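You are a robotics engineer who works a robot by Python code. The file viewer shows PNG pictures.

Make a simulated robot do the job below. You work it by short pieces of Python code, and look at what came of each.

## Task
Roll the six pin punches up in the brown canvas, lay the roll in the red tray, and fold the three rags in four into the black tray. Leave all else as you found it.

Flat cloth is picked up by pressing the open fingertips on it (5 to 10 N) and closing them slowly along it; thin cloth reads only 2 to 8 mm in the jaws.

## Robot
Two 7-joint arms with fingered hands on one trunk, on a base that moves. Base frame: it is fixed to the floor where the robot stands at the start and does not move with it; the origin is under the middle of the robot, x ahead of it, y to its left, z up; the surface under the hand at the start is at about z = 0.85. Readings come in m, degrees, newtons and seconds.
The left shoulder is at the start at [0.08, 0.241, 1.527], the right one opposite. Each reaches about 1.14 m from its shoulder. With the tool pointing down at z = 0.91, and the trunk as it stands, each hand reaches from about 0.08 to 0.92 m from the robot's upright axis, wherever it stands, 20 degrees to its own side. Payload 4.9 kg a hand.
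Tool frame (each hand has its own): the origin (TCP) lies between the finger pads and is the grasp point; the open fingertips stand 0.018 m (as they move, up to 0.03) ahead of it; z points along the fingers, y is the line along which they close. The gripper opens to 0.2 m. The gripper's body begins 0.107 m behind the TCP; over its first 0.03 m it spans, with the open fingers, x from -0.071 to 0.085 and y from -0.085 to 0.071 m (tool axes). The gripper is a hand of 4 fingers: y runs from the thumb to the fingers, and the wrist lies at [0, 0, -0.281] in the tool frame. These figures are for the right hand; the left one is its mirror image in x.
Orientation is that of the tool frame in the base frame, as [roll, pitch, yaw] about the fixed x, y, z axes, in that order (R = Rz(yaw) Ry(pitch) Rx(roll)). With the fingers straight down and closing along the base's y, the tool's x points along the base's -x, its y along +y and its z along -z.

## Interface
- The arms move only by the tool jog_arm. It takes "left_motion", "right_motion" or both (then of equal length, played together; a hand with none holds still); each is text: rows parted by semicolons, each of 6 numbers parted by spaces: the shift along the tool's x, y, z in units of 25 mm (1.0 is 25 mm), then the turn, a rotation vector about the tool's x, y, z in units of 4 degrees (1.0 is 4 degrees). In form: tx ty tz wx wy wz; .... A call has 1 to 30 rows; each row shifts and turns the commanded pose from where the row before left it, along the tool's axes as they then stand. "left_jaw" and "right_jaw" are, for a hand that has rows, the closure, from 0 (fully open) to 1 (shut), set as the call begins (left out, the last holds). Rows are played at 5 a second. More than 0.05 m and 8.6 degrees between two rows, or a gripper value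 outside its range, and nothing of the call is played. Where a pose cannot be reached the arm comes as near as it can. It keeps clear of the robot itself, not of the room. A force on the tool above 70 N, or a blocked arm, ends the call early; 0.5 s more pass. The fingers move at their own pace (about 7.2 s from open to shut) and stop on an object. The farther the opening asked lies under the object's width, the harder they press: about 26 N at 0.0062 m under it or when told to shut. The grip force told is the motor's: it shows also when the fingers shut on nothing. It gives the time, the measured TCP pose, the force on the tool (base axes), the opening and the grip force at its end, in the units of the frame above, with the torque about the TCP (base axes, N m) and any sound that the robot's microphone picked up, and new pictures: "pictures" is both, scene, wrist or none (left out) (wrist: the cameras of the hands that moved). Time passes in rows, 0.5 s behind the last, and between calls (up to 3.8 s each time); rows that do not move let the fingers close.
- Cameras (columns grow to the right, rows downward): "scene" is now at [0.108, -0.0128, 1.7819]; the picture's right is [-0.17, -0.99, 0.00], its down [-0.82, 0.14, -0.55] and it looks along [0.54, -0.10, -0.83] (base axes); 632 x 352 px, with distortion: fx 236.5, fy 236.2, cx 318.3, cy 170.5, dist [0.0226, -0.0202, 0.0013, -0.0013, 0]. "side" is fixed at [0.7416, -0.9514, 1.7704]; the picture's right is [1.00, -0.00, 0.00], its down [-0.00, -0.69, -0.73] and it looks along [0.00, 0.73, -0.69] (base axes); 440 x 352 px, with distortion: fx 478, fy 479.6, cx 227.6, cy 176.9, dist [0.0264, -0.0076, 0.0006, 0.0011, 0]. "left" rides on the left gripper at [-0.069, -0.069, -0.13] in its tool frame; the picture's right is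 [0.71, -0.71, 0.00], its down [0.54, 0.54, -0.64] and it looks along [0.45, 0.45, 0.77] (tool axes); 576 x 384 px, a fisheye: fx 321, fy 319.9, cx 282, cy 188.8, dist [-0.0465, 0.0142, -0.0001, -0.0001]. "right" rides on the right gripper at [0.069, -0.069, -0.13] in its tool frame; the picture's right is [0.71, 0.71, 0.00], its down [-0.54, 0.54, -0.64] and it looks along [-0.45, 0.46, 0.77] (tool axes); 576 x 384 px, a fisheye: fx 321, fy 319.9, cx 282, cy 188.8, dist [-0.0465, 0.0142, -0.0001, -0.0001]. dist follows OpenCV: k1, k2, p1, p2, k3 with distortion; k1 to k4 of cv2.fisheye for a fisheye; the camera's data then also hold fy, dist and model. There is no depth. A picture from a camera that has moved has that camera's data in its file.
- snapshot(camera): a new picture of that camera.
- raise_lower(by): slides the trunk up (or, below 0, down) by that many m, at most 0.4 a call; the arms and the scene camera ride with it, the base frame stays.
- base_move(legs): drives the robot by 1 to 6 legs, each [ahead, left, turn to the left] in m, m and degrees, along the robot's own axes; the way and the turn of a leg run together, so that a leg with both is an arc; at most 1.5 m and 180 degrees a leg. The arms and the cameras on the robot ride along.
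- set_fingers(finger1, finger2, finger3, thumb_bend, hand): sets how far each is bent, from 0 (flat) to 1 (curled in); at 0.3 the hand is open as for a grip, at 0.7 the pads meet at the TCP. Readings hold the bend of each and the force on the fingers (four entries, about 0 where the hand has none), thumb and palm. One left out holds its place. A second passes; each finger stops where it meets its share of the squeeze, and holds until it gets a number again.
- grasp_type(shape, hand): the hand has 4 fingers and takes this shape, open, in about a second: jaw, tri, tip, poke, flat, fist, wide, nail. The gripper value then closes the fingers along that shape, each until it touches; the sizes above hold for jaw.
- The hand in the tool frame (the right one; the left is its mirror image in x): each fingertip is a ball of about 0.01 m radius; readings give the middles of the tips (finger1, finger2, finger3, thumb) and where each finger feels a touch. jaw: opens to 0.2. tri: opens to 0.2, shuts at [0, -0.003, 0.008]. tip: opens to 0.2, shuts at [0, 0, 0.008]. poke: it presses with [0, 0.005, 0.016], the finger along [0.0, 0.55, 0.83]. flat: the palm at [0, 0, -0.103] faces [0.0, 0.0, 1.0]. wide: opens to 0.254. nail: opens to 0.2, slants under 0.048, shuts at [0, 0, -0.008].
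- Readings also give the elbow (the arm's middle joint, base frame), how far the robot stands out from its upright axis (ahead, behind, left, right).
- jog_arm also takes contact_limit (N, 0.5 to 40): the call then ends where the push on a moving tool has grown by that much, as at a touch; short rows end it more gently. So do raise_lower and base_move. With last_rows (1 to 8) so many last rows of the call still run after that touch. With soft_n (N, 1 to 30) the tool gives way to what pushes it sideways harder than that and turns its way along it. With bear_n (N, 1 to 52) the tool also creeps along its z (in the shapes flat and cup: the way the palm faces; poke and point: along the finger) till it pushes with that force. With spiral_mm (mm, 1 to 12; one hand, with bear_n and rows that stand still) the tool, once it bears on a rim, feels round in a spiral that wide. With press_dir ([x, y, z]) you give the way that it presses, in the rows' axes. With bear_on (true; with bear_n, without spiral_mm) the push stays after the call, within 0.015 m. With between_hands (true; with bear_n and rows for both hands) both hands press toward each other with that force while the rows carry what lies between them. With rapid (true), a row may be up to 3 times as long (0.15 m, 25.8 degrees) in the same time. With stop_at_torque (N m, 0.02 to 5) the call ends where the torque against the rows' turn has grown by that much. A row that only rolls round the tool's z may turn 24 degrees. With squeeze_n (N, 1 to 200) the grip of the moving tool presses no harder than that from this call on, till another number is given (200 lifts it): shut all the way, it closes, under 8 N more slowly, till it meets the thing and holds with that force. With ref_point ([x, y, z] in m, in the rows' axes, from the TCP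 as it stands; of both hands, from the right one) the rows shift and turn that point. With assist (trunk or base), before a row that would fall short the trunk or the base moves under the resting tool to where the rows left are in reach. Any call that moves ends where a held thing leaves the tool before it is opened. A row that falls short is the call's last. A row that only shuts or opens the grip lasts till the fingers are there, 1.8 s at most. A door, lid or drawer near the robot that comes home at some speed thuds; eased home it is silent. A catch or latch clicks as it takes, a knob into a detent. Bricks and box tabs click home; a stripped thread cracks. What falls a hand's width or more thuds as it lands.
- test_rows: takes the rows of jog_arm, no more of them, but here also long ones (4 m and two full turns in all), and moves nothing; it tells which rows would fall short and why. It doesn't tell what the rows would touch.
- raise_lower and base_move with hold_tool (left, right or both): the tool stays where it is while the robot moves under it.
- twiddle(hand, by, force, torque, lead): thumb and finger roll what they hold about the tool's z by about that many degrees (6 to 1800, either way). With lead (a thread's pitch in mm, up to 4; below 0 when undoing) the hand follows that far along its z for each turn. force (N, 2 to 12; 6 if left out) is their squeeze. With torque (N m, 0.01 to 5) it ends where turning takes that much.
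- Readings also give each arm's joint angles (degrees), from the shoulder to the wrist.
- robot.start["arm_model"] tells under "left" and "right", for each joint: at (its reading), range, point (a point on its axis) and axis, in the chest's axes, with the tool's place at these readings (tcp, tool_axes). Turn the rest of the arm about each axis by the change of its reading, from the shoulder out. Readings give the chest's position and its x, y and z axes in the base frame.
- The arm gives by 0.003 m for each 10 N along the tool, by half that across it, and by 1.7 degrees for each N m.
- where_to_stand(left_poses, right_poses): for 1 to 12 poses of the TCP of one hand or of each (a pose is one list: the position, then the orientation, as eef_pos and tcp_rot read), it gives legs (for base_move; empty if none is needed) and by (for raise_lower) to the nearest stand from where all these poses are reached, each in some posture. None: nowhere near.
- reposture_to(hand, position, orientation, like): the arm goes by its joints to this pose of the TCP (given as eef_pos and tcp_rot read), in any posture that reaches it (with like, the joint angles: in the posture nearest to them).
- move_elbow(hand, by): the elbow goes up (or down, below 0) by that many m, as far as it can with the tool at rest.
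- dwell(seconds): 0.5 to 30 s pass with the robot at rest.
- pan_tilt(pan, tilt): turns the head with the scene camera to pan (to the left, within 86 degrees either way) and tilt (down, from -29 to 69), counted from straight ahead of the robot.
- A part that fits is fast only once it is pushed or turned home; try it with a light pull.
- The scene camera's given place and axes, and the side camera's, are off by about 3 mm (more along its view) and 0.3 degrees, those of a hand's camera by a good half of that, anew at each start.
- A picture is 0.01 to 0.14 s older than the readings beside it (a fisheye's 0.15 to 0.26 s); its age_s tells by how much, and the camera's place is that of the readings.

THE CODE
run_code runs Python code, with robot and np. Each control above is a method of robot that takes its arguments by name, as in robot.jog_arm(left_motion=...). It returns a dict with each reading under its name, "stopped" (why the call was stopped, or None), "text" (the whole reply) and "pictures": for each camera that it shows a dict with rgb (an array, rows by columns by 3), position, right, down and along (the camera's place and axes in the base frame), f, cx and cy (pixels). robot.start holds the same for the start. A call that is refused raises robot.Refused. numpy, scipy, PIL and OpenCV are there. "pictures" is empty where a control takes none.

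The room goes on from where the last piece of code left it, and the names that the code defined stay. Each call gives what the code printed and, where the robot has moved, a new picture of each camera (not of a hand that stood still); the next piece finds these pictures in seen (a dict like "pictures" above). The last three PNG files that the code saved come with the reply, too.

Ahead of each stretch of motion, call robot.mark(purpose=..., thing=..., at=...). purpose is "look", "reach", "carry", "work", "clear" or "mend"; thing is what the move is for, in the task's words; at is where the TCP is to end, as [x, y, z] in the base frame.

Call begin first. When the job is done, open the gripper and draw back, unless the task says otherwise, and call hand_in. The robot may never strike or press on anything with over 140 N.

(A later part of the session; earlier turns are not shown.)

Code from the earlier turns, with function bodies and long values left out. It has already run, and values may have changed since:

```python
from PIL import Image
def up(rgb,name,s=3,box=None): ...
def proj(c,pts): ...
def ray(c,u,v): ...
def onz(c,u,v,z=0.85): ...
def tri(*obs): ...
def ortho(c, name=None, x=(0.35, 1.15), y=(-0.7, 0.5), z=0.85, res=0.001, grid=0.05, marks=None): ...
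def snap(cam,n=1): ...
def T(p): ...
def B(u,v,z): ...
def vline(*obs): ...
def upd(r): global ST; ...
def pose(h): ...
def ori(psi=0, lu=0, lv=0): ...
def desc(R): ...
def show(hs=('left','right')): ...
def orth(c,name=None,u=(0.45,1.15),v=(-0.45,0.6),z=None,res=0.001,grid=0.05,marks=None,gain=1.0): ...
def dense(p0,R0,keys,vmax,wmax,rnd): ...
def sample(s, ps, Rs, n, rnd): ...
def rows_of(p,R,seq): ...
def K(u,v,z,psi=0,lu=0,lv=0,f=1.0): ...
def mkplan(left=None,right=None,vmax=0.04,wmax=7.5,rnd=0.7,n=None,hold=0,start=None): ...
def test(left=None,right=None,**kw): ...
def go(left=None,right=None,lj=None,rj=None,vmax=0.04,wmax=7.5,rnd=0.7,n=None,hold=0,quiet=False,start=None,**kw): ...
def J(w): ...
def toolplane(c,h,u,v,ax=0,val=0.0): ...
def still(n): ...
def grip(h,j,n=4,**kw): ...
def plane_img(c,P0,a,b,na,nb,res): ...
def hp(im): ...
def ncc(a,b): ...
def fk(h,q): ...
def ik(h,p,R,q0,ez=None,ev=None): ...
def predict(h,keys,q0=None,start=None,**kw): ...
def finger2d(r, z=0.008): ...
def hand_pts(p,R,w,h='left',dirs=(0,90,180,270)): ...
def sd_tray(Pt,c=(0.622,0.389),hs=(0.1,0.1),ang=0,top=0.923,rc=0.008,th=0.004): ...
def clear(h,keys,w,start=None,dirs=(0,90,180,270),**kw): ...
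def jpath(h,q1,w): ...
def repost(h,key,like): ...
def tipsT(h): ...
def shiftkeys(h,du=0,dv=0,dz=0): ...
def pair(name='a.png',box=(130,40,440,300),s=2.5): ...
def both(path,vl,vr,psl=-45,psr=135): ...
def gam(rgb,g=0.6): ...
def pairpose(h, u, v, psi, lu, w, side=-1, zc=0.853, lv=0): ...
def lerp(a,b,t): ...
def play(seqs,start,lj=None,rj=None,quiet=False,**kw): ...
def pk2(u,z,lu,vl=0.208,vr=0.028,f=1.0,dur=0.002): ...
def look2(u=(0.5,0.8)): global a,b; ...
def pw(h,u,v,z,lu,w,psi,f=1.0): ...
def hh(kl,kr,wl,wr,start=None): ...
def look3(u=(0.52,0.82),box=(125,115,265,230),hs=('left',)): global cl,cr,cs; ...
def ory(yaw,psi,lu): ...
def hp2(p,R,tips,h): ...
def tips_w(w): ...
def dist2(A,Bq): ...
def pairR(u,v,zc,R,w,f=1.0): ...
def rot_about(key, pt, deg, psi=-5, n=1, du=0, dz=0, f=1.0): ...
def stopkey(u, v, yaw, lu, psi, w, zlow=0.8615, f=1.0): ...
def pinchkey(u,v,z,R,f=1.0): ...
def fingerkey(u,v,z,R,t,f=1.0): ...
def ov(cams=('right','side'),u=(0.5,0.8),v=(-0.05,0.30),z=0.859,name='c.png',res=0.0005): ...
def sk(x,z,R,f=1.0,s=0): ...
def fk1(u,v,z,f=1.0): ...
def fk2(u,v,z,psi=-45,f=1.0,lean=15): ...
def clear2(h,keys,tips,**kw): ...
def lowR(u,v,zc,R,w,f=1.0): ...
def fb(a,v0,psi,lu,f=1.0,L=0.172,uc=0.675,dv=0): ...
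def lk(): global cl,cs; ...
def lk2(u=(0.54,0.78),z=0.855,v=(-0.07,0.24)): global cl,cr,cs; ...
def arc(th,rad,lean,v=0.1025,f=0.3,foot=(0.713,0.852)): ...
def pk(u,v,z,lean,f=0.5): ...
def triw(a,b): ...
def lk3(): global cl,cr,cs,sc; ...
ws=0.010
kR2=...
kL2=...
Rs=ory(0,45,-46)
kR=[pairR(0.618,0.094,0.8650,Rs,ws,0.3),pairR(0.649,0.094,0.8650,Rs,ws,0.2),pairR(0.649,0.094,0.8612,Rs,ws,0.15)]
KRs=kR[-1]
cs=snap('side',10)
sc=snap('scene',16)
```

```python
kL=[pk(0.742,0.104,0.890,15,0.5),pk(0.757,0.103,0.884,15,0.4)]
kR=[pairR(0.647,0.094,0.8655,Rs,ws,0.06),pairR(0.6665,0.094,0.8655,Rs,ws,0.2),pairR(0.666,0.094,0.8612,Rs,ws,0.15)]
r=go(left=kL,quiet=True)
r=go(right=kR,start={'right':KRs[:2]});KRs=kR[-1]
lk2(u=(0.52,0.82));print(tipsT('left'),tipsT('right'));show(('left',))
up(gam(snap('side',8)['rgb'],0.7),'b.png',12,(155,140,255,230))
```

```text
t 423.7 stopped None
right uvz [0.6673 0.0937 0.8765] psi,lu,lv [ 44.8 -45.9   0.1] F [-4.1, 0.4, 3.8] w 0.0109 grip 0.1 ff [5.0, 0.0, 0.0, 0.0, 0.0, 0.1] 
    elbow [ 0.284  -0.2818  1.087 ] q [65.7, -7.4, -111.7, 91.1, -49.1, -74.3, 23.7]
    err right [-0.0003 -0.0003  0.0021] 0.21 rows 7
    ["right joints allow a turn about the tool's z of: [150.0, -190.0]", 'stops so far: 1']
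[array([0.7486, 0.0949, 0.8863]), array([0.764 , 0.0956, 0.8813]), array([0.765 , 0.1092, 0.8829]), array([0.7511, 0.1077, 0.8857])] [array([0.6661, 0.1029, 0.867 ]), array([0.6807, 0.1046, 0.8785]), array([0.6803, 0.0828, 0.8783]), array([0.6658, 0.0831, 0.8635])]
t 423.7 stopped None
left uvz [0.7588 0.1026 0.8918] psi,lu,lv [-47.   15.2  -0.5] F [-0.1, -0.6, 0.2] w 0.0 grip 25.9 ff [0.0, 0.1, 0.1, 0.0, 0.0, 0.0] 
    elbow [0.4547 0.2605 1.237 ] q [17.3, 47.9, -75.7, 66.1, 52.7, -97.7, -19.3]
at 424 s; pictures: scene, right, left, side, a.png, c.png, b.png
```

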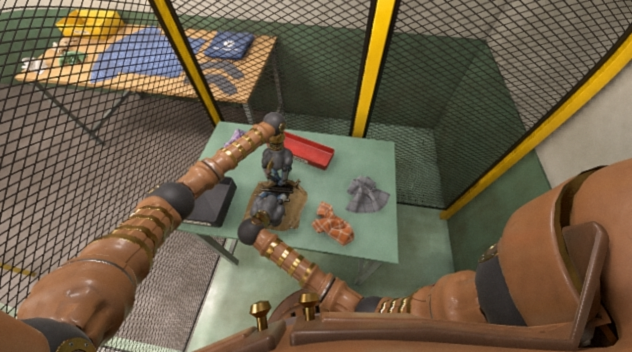

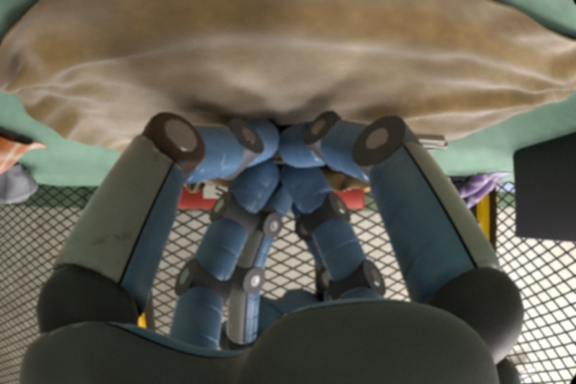

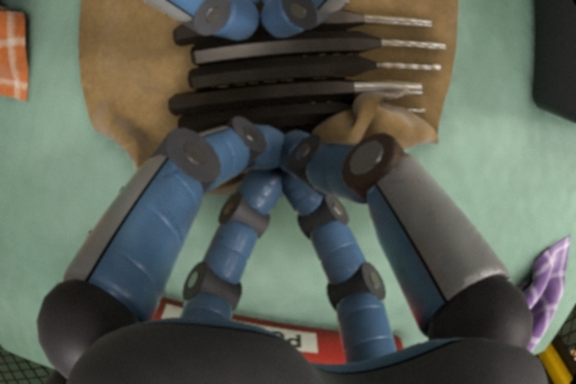

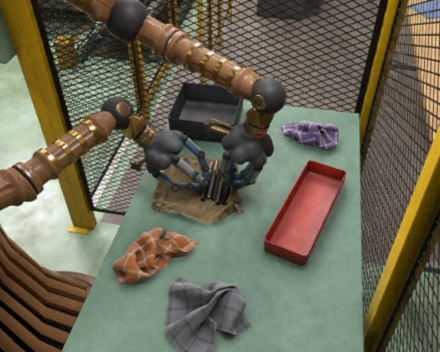

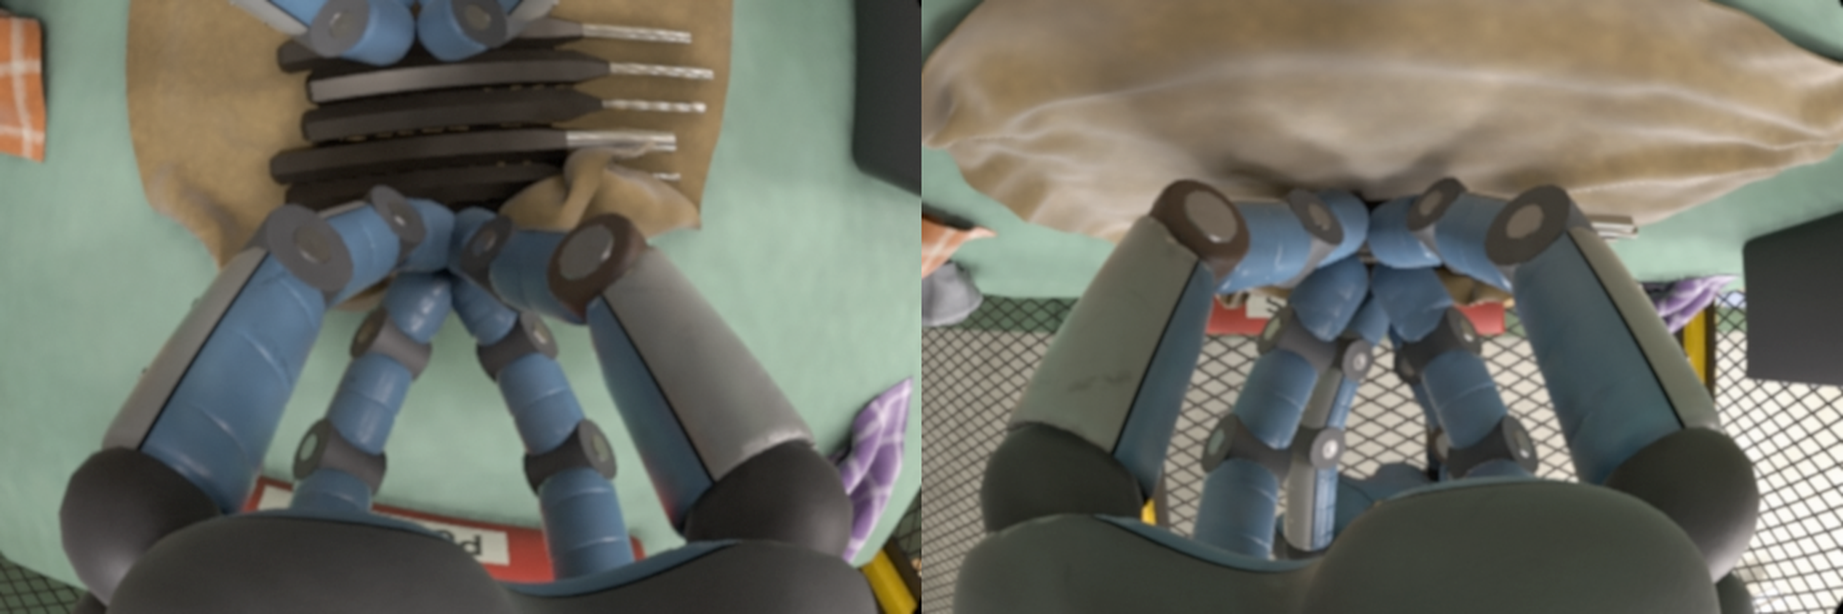

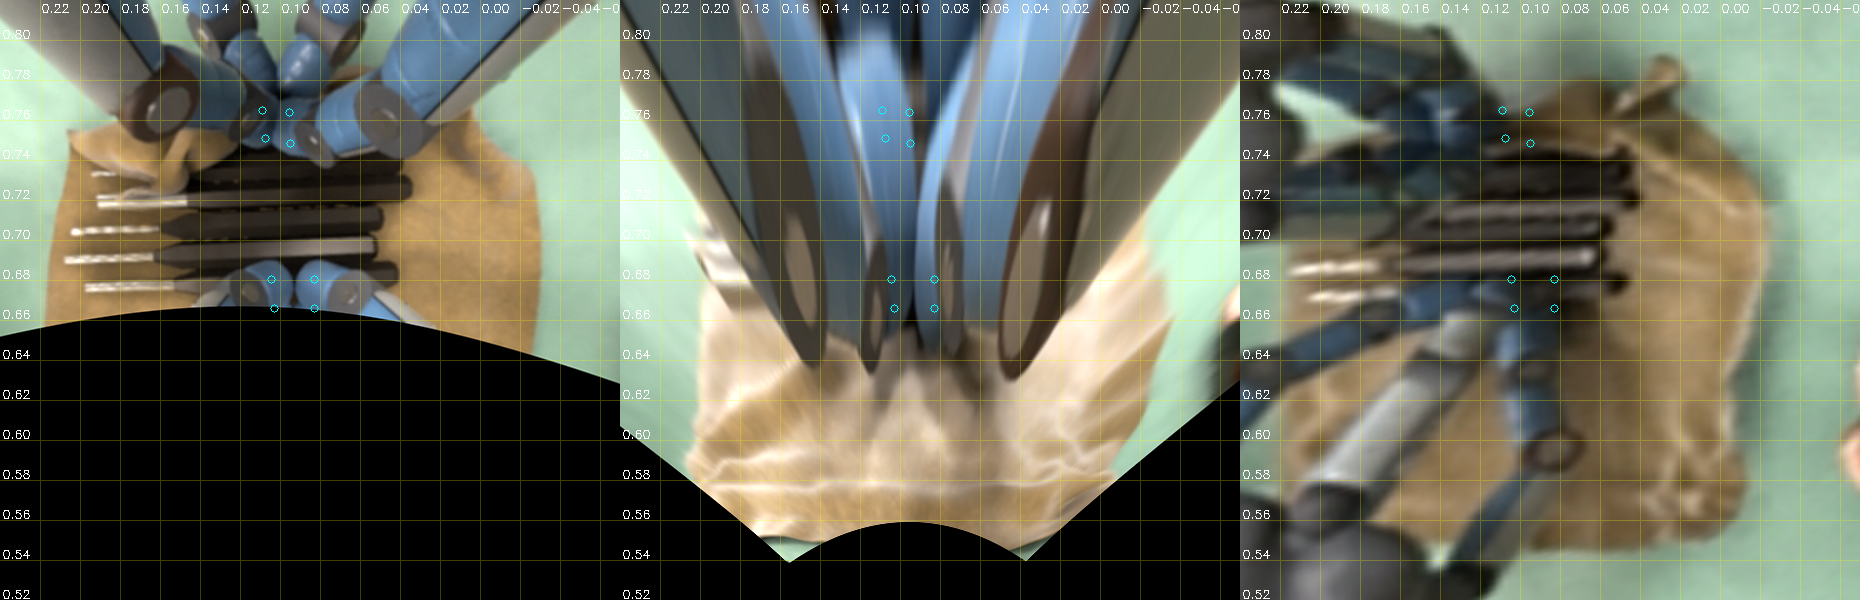

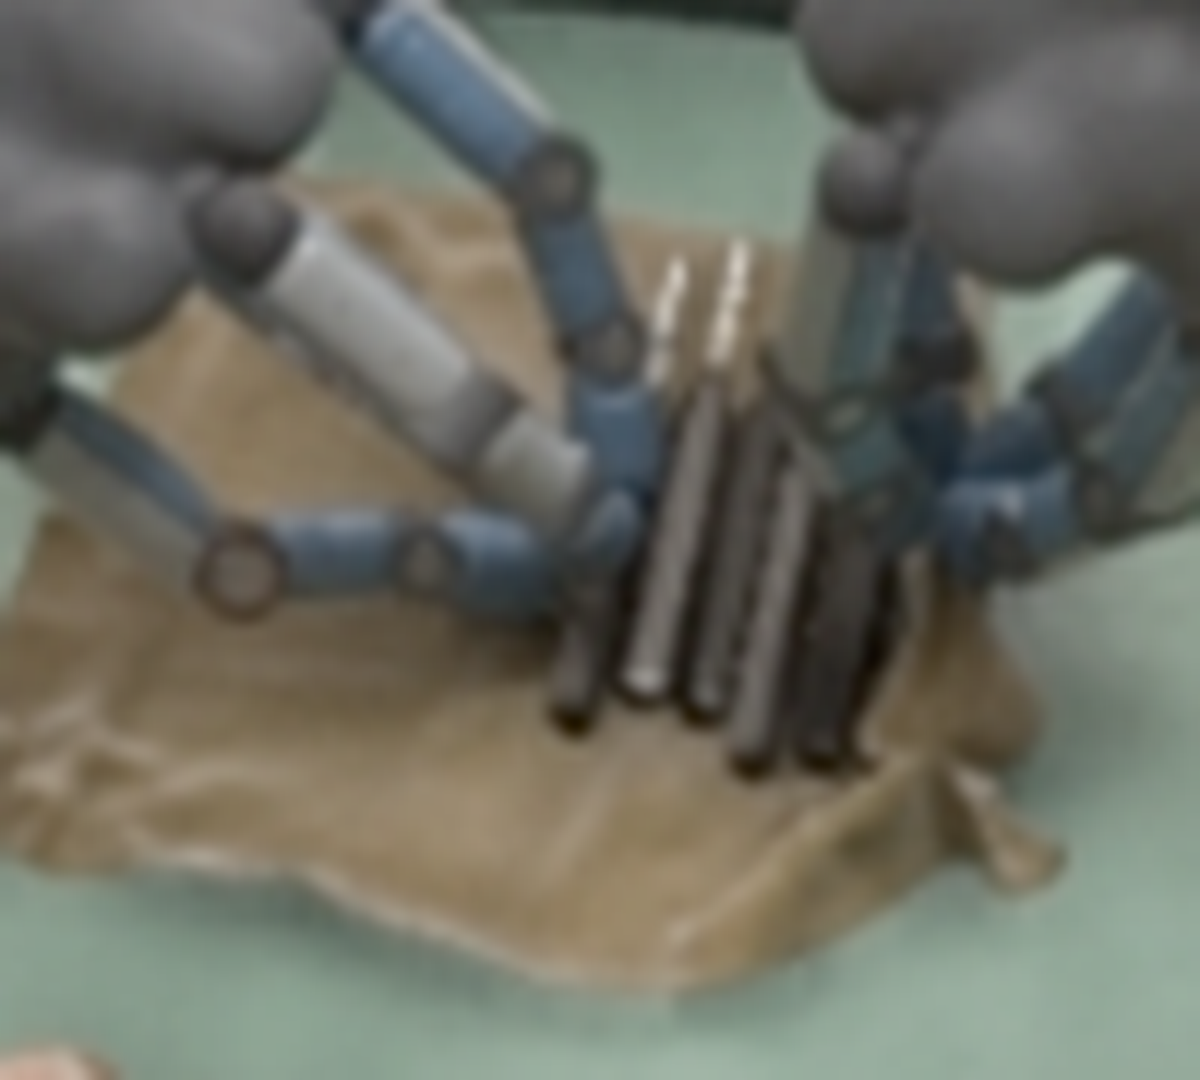

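```python
ft=(0.728,0.852)
kL=[arc(58,0.066,16,0.103,0.3,ft),arc(82,0.068,19,0.104,0.3,ft),arc(106,0.068,23,0.105,0.3,ft)]
hh(kL,None,0,ws);predict('left',kL)
robot.mark(purpose='work',thing='brown canvas',at=list(map(float,kL[-1][0])))
r=go(left=kL[:2])
lk2(u=(0.6,0.84));print(tipsT('left'),tipsT('right'));show(('right',))
up(gam(snap('side',8)['rgb'],0.6),'b.png',14,(175,145,260,230))
```

```text
hand-hand mm [42. 46. 50. 48. 41. 32. 23. 15. 11.]
left pred elbow v range 0.258 0.2703 end [0.447  0.2703 1.2365] q [  19.   48.  -76.   70.   57. -107.  -17.] maxerr 0.0
t 425.6 stopped None
left uvz [0.7405 0.1044 0.9268] psi,lu,lv [-47.   19.2  -0.8] F [1.0, -1.1, -0.6] w 0.0 grip 25.8 ff [0.0, 0.1, 0.0, 0.0, 0.0, 0.0] 
    elbow [0.4533 0.2684 1.241 ] q [18.5, 48.5, -74.7, 69.9, 54.9, -104.7, -17.5]
    err left [ 0.0004  0.0005 -0.0001] 0.24 rows 7
    ["left joints allow a turn about the tool's z of: [160.0, -200.0]", 'stops so far: 1']
[array([0.73  , 0.0967, 0.922 ]), array([0.7449, 0.0974, 0.9159]), array([0.746 , 0.111 , 0.9175]), array([0.7324, 0.1095, 0.9213])] [array([0.6664, 0.1049, 0.8598]), array([0.6816, 0.104 , 0.8774]), array([0.6812, 0.0822, 0.8772]), array([0.6669, 0.083 , 0.8615])]
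t 425.6 stopped None
right uvz [0.6682 0.0932 0.8754] psi,lu,lv [ 44.7 -45.8   0.3] F [-4.0, 1.4, -0.8] w 0.0096 grip 0.1 ff [2.8, 0.1, 0.0, 0.0, 0.0, 0.1] 
    elbow [ 0.284  -0.2818  1.087 ] q [65.7, -7.4, -111.6, 91.0, -49.0, -74.2, 23.7]
at 426 s; pictures: scene, left, side, a.png, c.png, b.png
```

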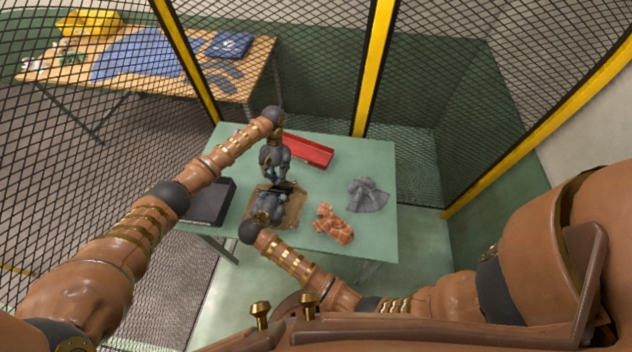

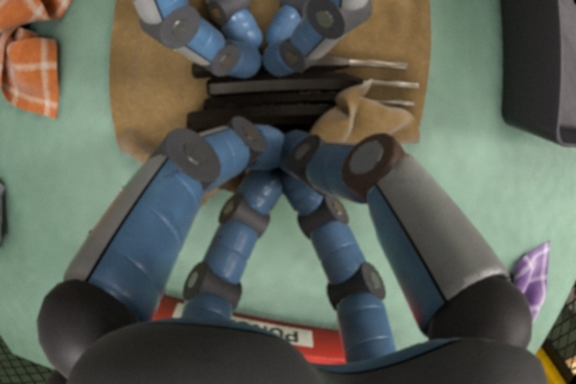

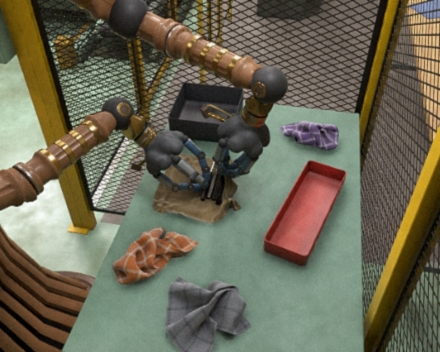

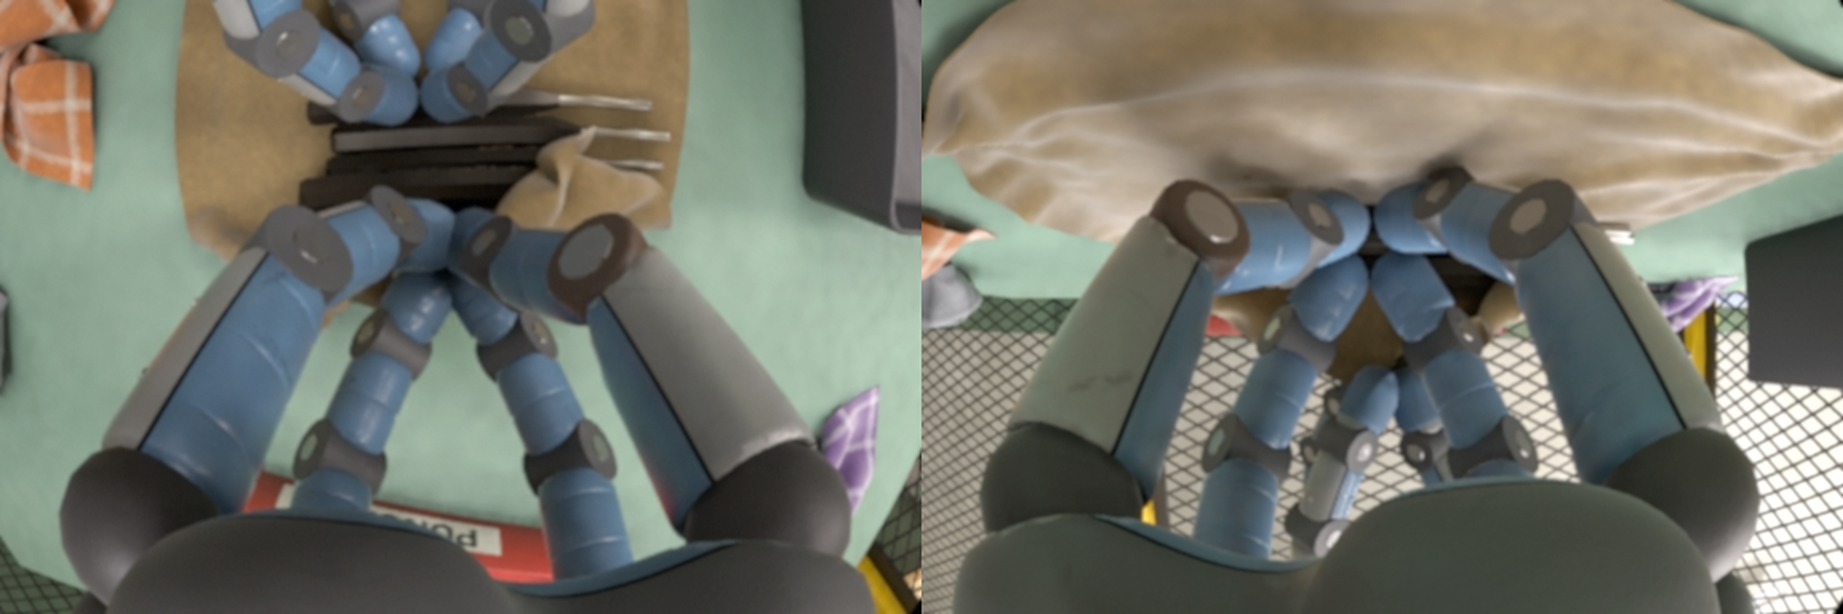

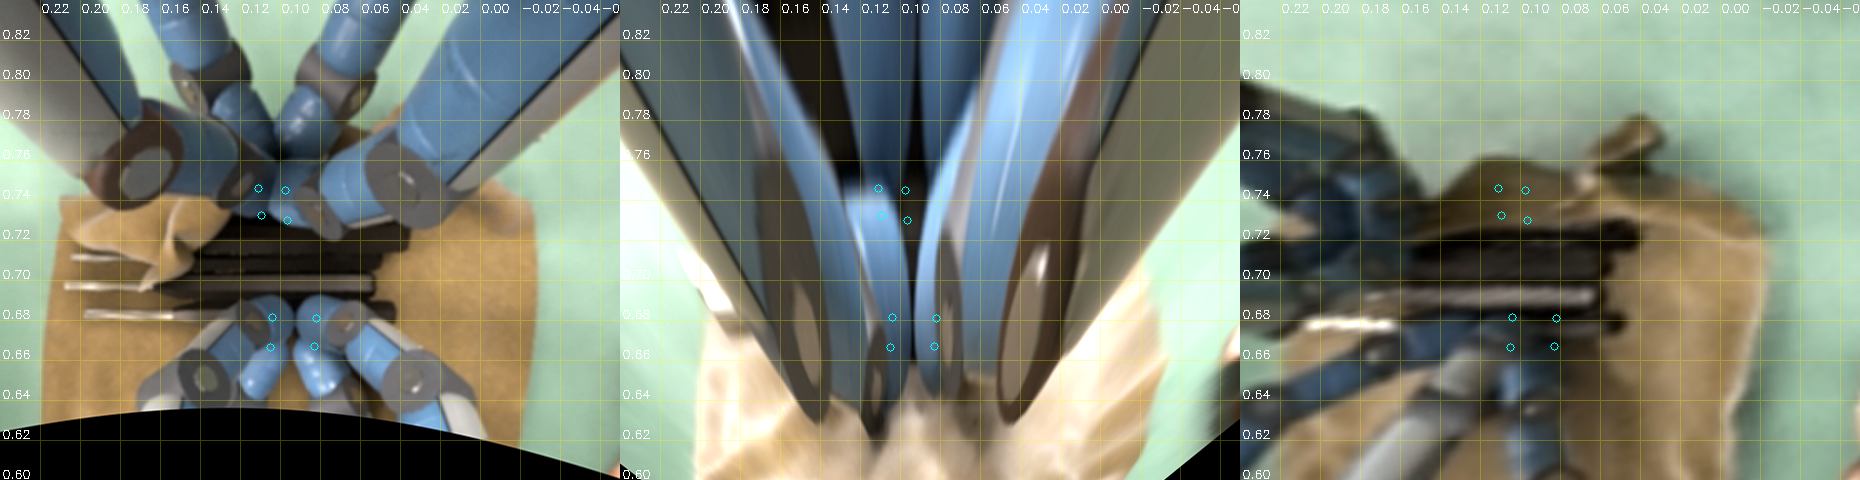

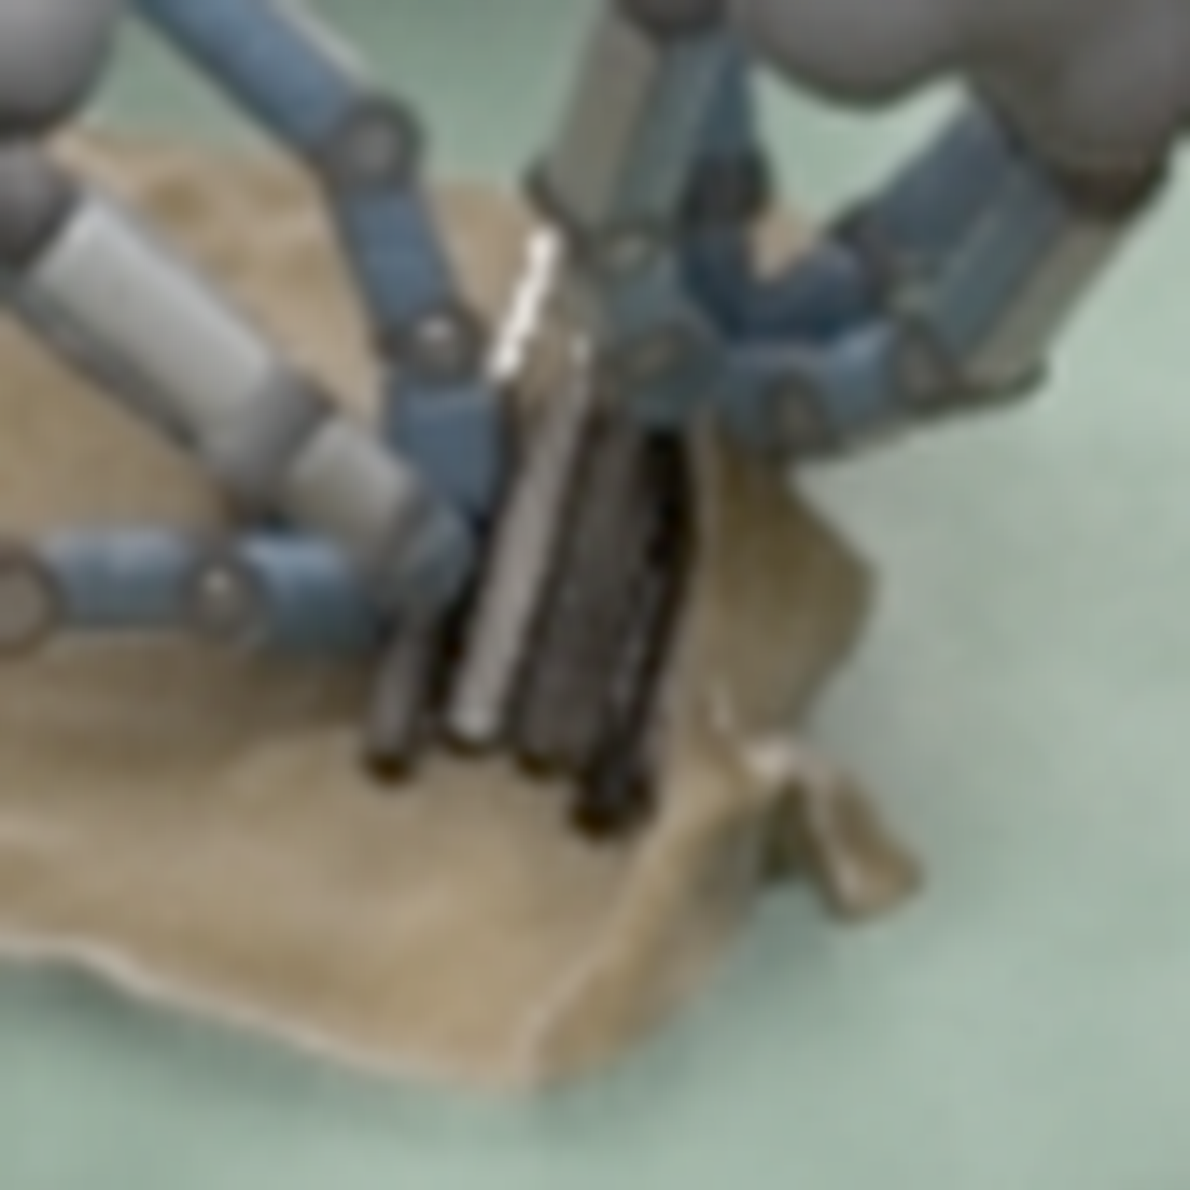

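```python
KRs2=pairR(0.668,0.094,0.8596,Rs,ws,0.15)
r=go(right=[KRs2],start={'right':KRs[:2]},quiet=True);KRs=KRs2
ft=(0.731,0.852)
kL=[arc(92,0.070,21,0.104,0.25,ft),arc(108,0.070,24,0.105,0.25,ft)]
hh(kL,None,0,ws)
r=go(left=kL)
lk2(u=(0.6,0.84));print(tipsT('left'),tipsT('right'));show(('right',))
cs=snap('side',24);up(np.clip((cs['rgb']/255.)**0.5*300,0,255).astype(np.uint8),'b.png',24,(192,170,242,215))
```

```text
hand-hand mm [33. 28. 21. 14. 11.]
t 427.9 stopped None
left uvz [0.713  0.1042 0.9263] psi,lu,lv [-47.1  23.9  -0.6] F [0.1, -2.3, -0.4] w 0.0 grip 26.0 ff [0.0, 0.1, 0.0, 0.1, 0.0, 0.0] 
    elbow [0.4535 0.2786 1.246 ] q [19.9, 50.0, -79.2, 70.4, 60.6, -106.1, -15.6]
    err left [ 0.0003 -0.0007  0.0004] 0.28 rows 5
    ["left joints allow a turn about the tool's z of: [160.0, -190.0]", 'stops so far: 1']
[array([0.7021, 0.0965, 0.9224]), array([0.7165, 0.0971, 0.9151]), array([0.7177, 0.1107, 0.9166]), array([0.7045, 0.1092, 0.9215])] [array([0.6677, 0.1039, 0.8604]), array([0.6829, 0.1043, 0.876 ]), array([0.6825, 0.0825, 0.8758]), array([0.6685, 0.0835, 0.861 ])]
t 427.9 stopped None
right uvz [0.6695 0.0934 0.874 ] psi,lu,lv [ 44.9 -45.9   0.3] F [-3.8, 1.6, 0.6] w 0.0102 grip 0.0 ff [1.2, 0.1, 0.3, 0.0, 0.9, 0.1] 
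    elbow [ 0.2838 -0.2808  1.087 ] q [66.0, -7.5, -111.5, 90.8, -49.1, -73.9, 23.5]
at 428 s; pictures: scene, left, side, a.png, c.png, b.png
```

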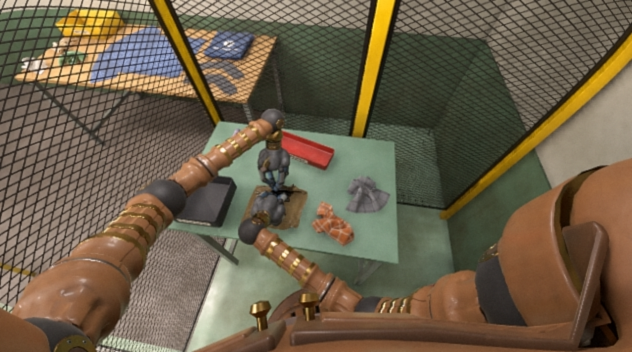

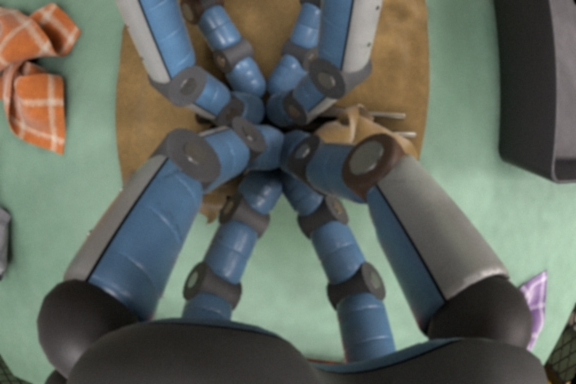

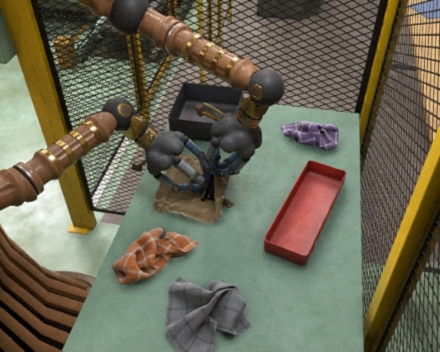

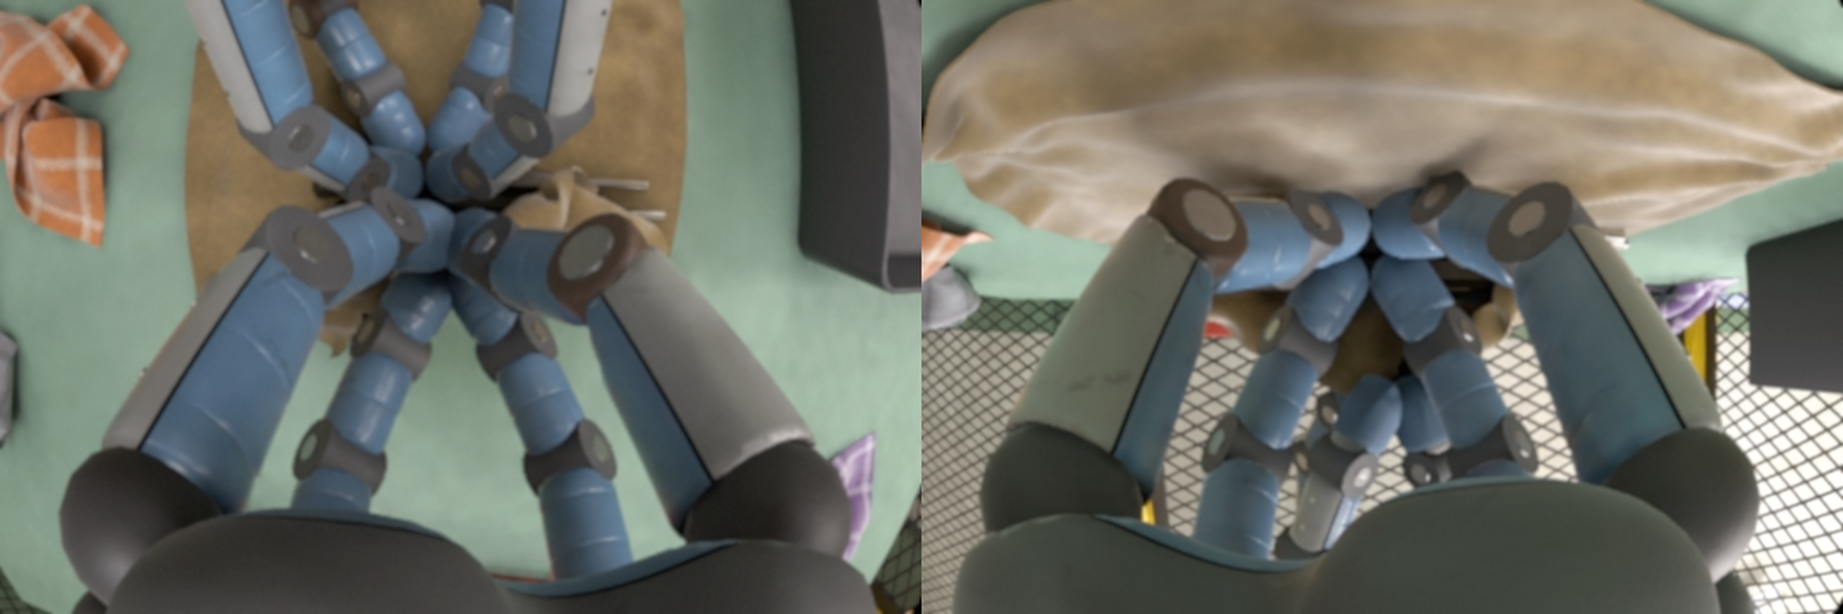

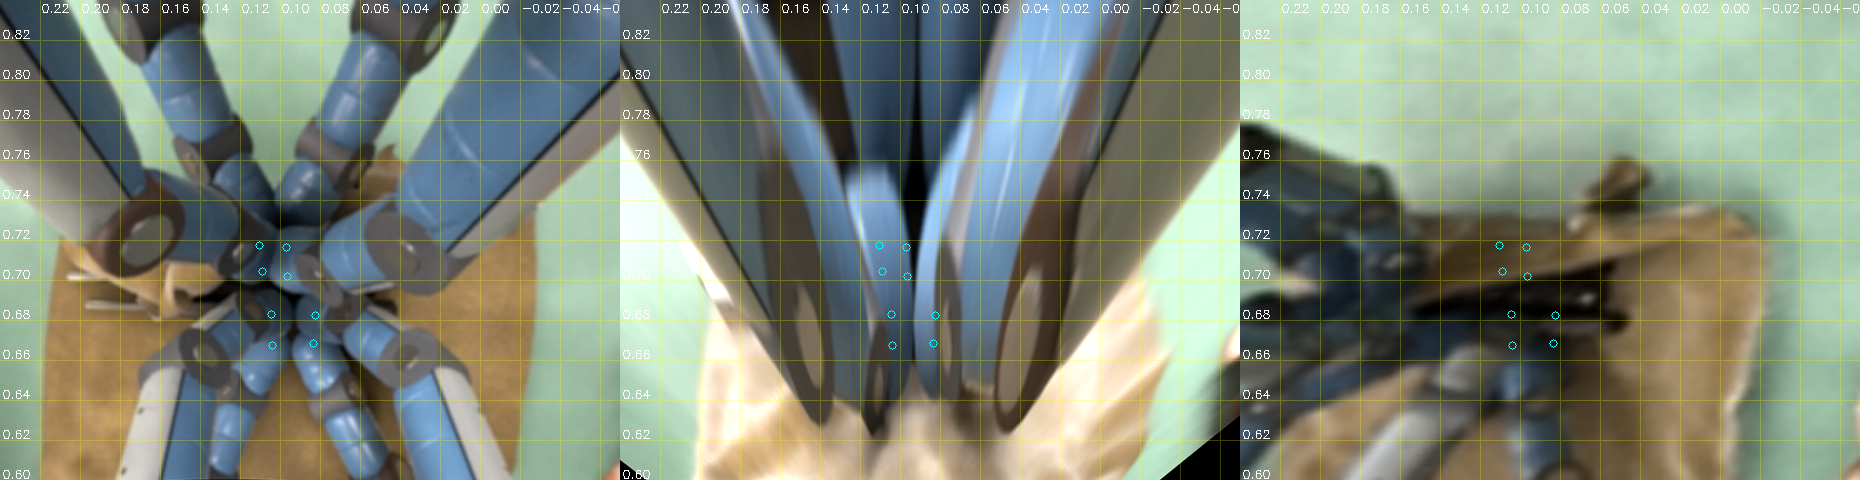

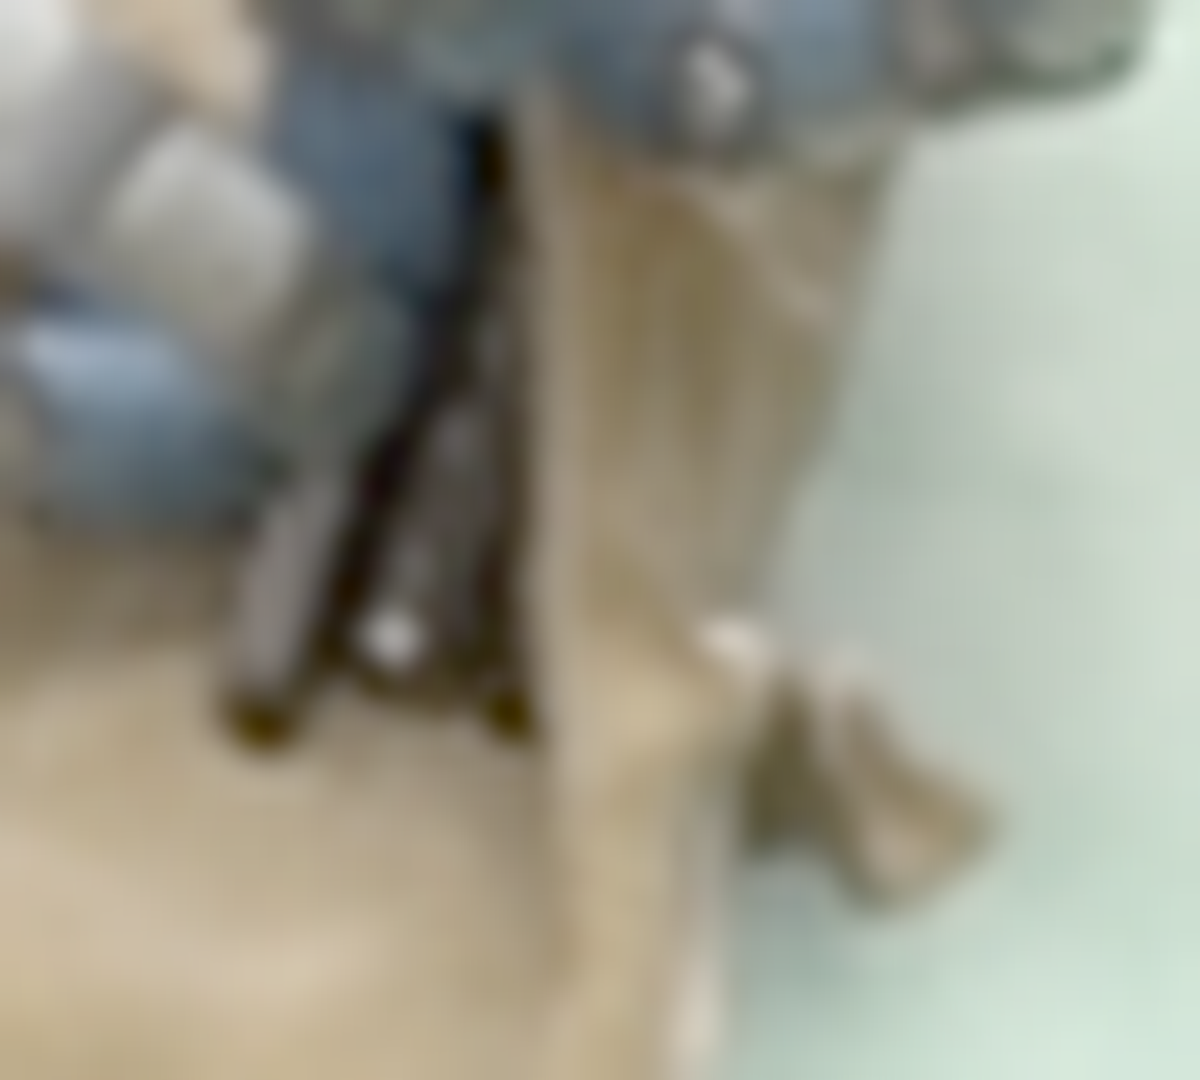

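```python
kL=[arc(114,0.070,26,0.105,0.2,ft)]
hh(kL,None,0,ws)
r=go(left=kL,quiet=True);show(('left','right'))
kL=[arc(95,0.064,20,0.104,0.5,ft),arc(60,0.062,10,0.103,0.6,ft),arc(30,0.064,3,0.102,0.5,ft),pk(0.797,0.102,0.868,0,0.35)]
robot.mark(purpose='mend',thing='brown canvas',at=list(map(float,kL[-1][0])))
r=go(left=kL)
lk2(u=(0.62,0.88));print(tipsT('left'),tipsT('right'))
cs=snap('side',24);up(np.clip((cs['rgb']/255.)**0.6*290,0,255).astype(np.uint8),'b.png',15,(185,150,270,225))
```

```text
hand-hand mm [10.  8.  5.  4.]
t 429.3 stopped None
left uvz [0.7059 0.1056 0.9226] psi,lu,lv [-47.1  25.8  -1.1] F [1.5, -2.0, -0.5] w 0.0 grip 26.3 ff [0.0, 0.0, 0.1, 0.1, 0.0, 0.0] 
    elbow [0.4576 0.2783 1.251 ] q [19.5, 50.8, -81.1, 69.0, 62.6, -106.0, -15.3]
right uvz [0.6694 0.0934 0.8742] psi,lu,lv [ 44.8 -45.9   0.3] F [-4.3, 0.7, 2.9] w 0.0096 grip 0.2 ff [1.4, 0.1, 0.0, 0.1, 2.7, 0.0] 
    elbow [ 0.2836 -0.2798  1.088 ] q [66.0, -7.5, -111.5, 90.7, -49.2, -73.8, 23.6]
t 431.3 stopped None
left uvz [0.7968 0.1015 0.8756] psi,lu,lv [-46.9   0.2  -0.1] F [-0.2, -0.9, 1.1] w 0.0 grip 25.8 ff [0.1, 0.1, 0.0, 0.0, 0.0, 0.0] 
    elbow [0.4335 0.2881 1.233 ] q [23.4, 47.9, -83.6, 73.4, 47.8, -83.7, -15.0]
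    err left [-0.0002 -0.0005 -0.0004] 0.24 rows 9
    ["left joints allow a turn about the tool's z of: [170.0, -200.0]", 'stops so far: 1']
[array([0.7884, 0.0937, 0.8677]), array([0.8045, 0.0944, 0.8669]), array([0.805 , 0.108 , 0.8686]), array([0.791 , 0.1065, 0.8677])] [array([0.669 , 0.105 , 0.8621]), array([0.6832, 0.1042, 0.8762]), array([0.6828, 0.0824, 0.876 ]), array([0.6681, 0.083 , 0.8614])]
at 432 s; pictures: scene, left, side, a.png, c.png, b.png
```

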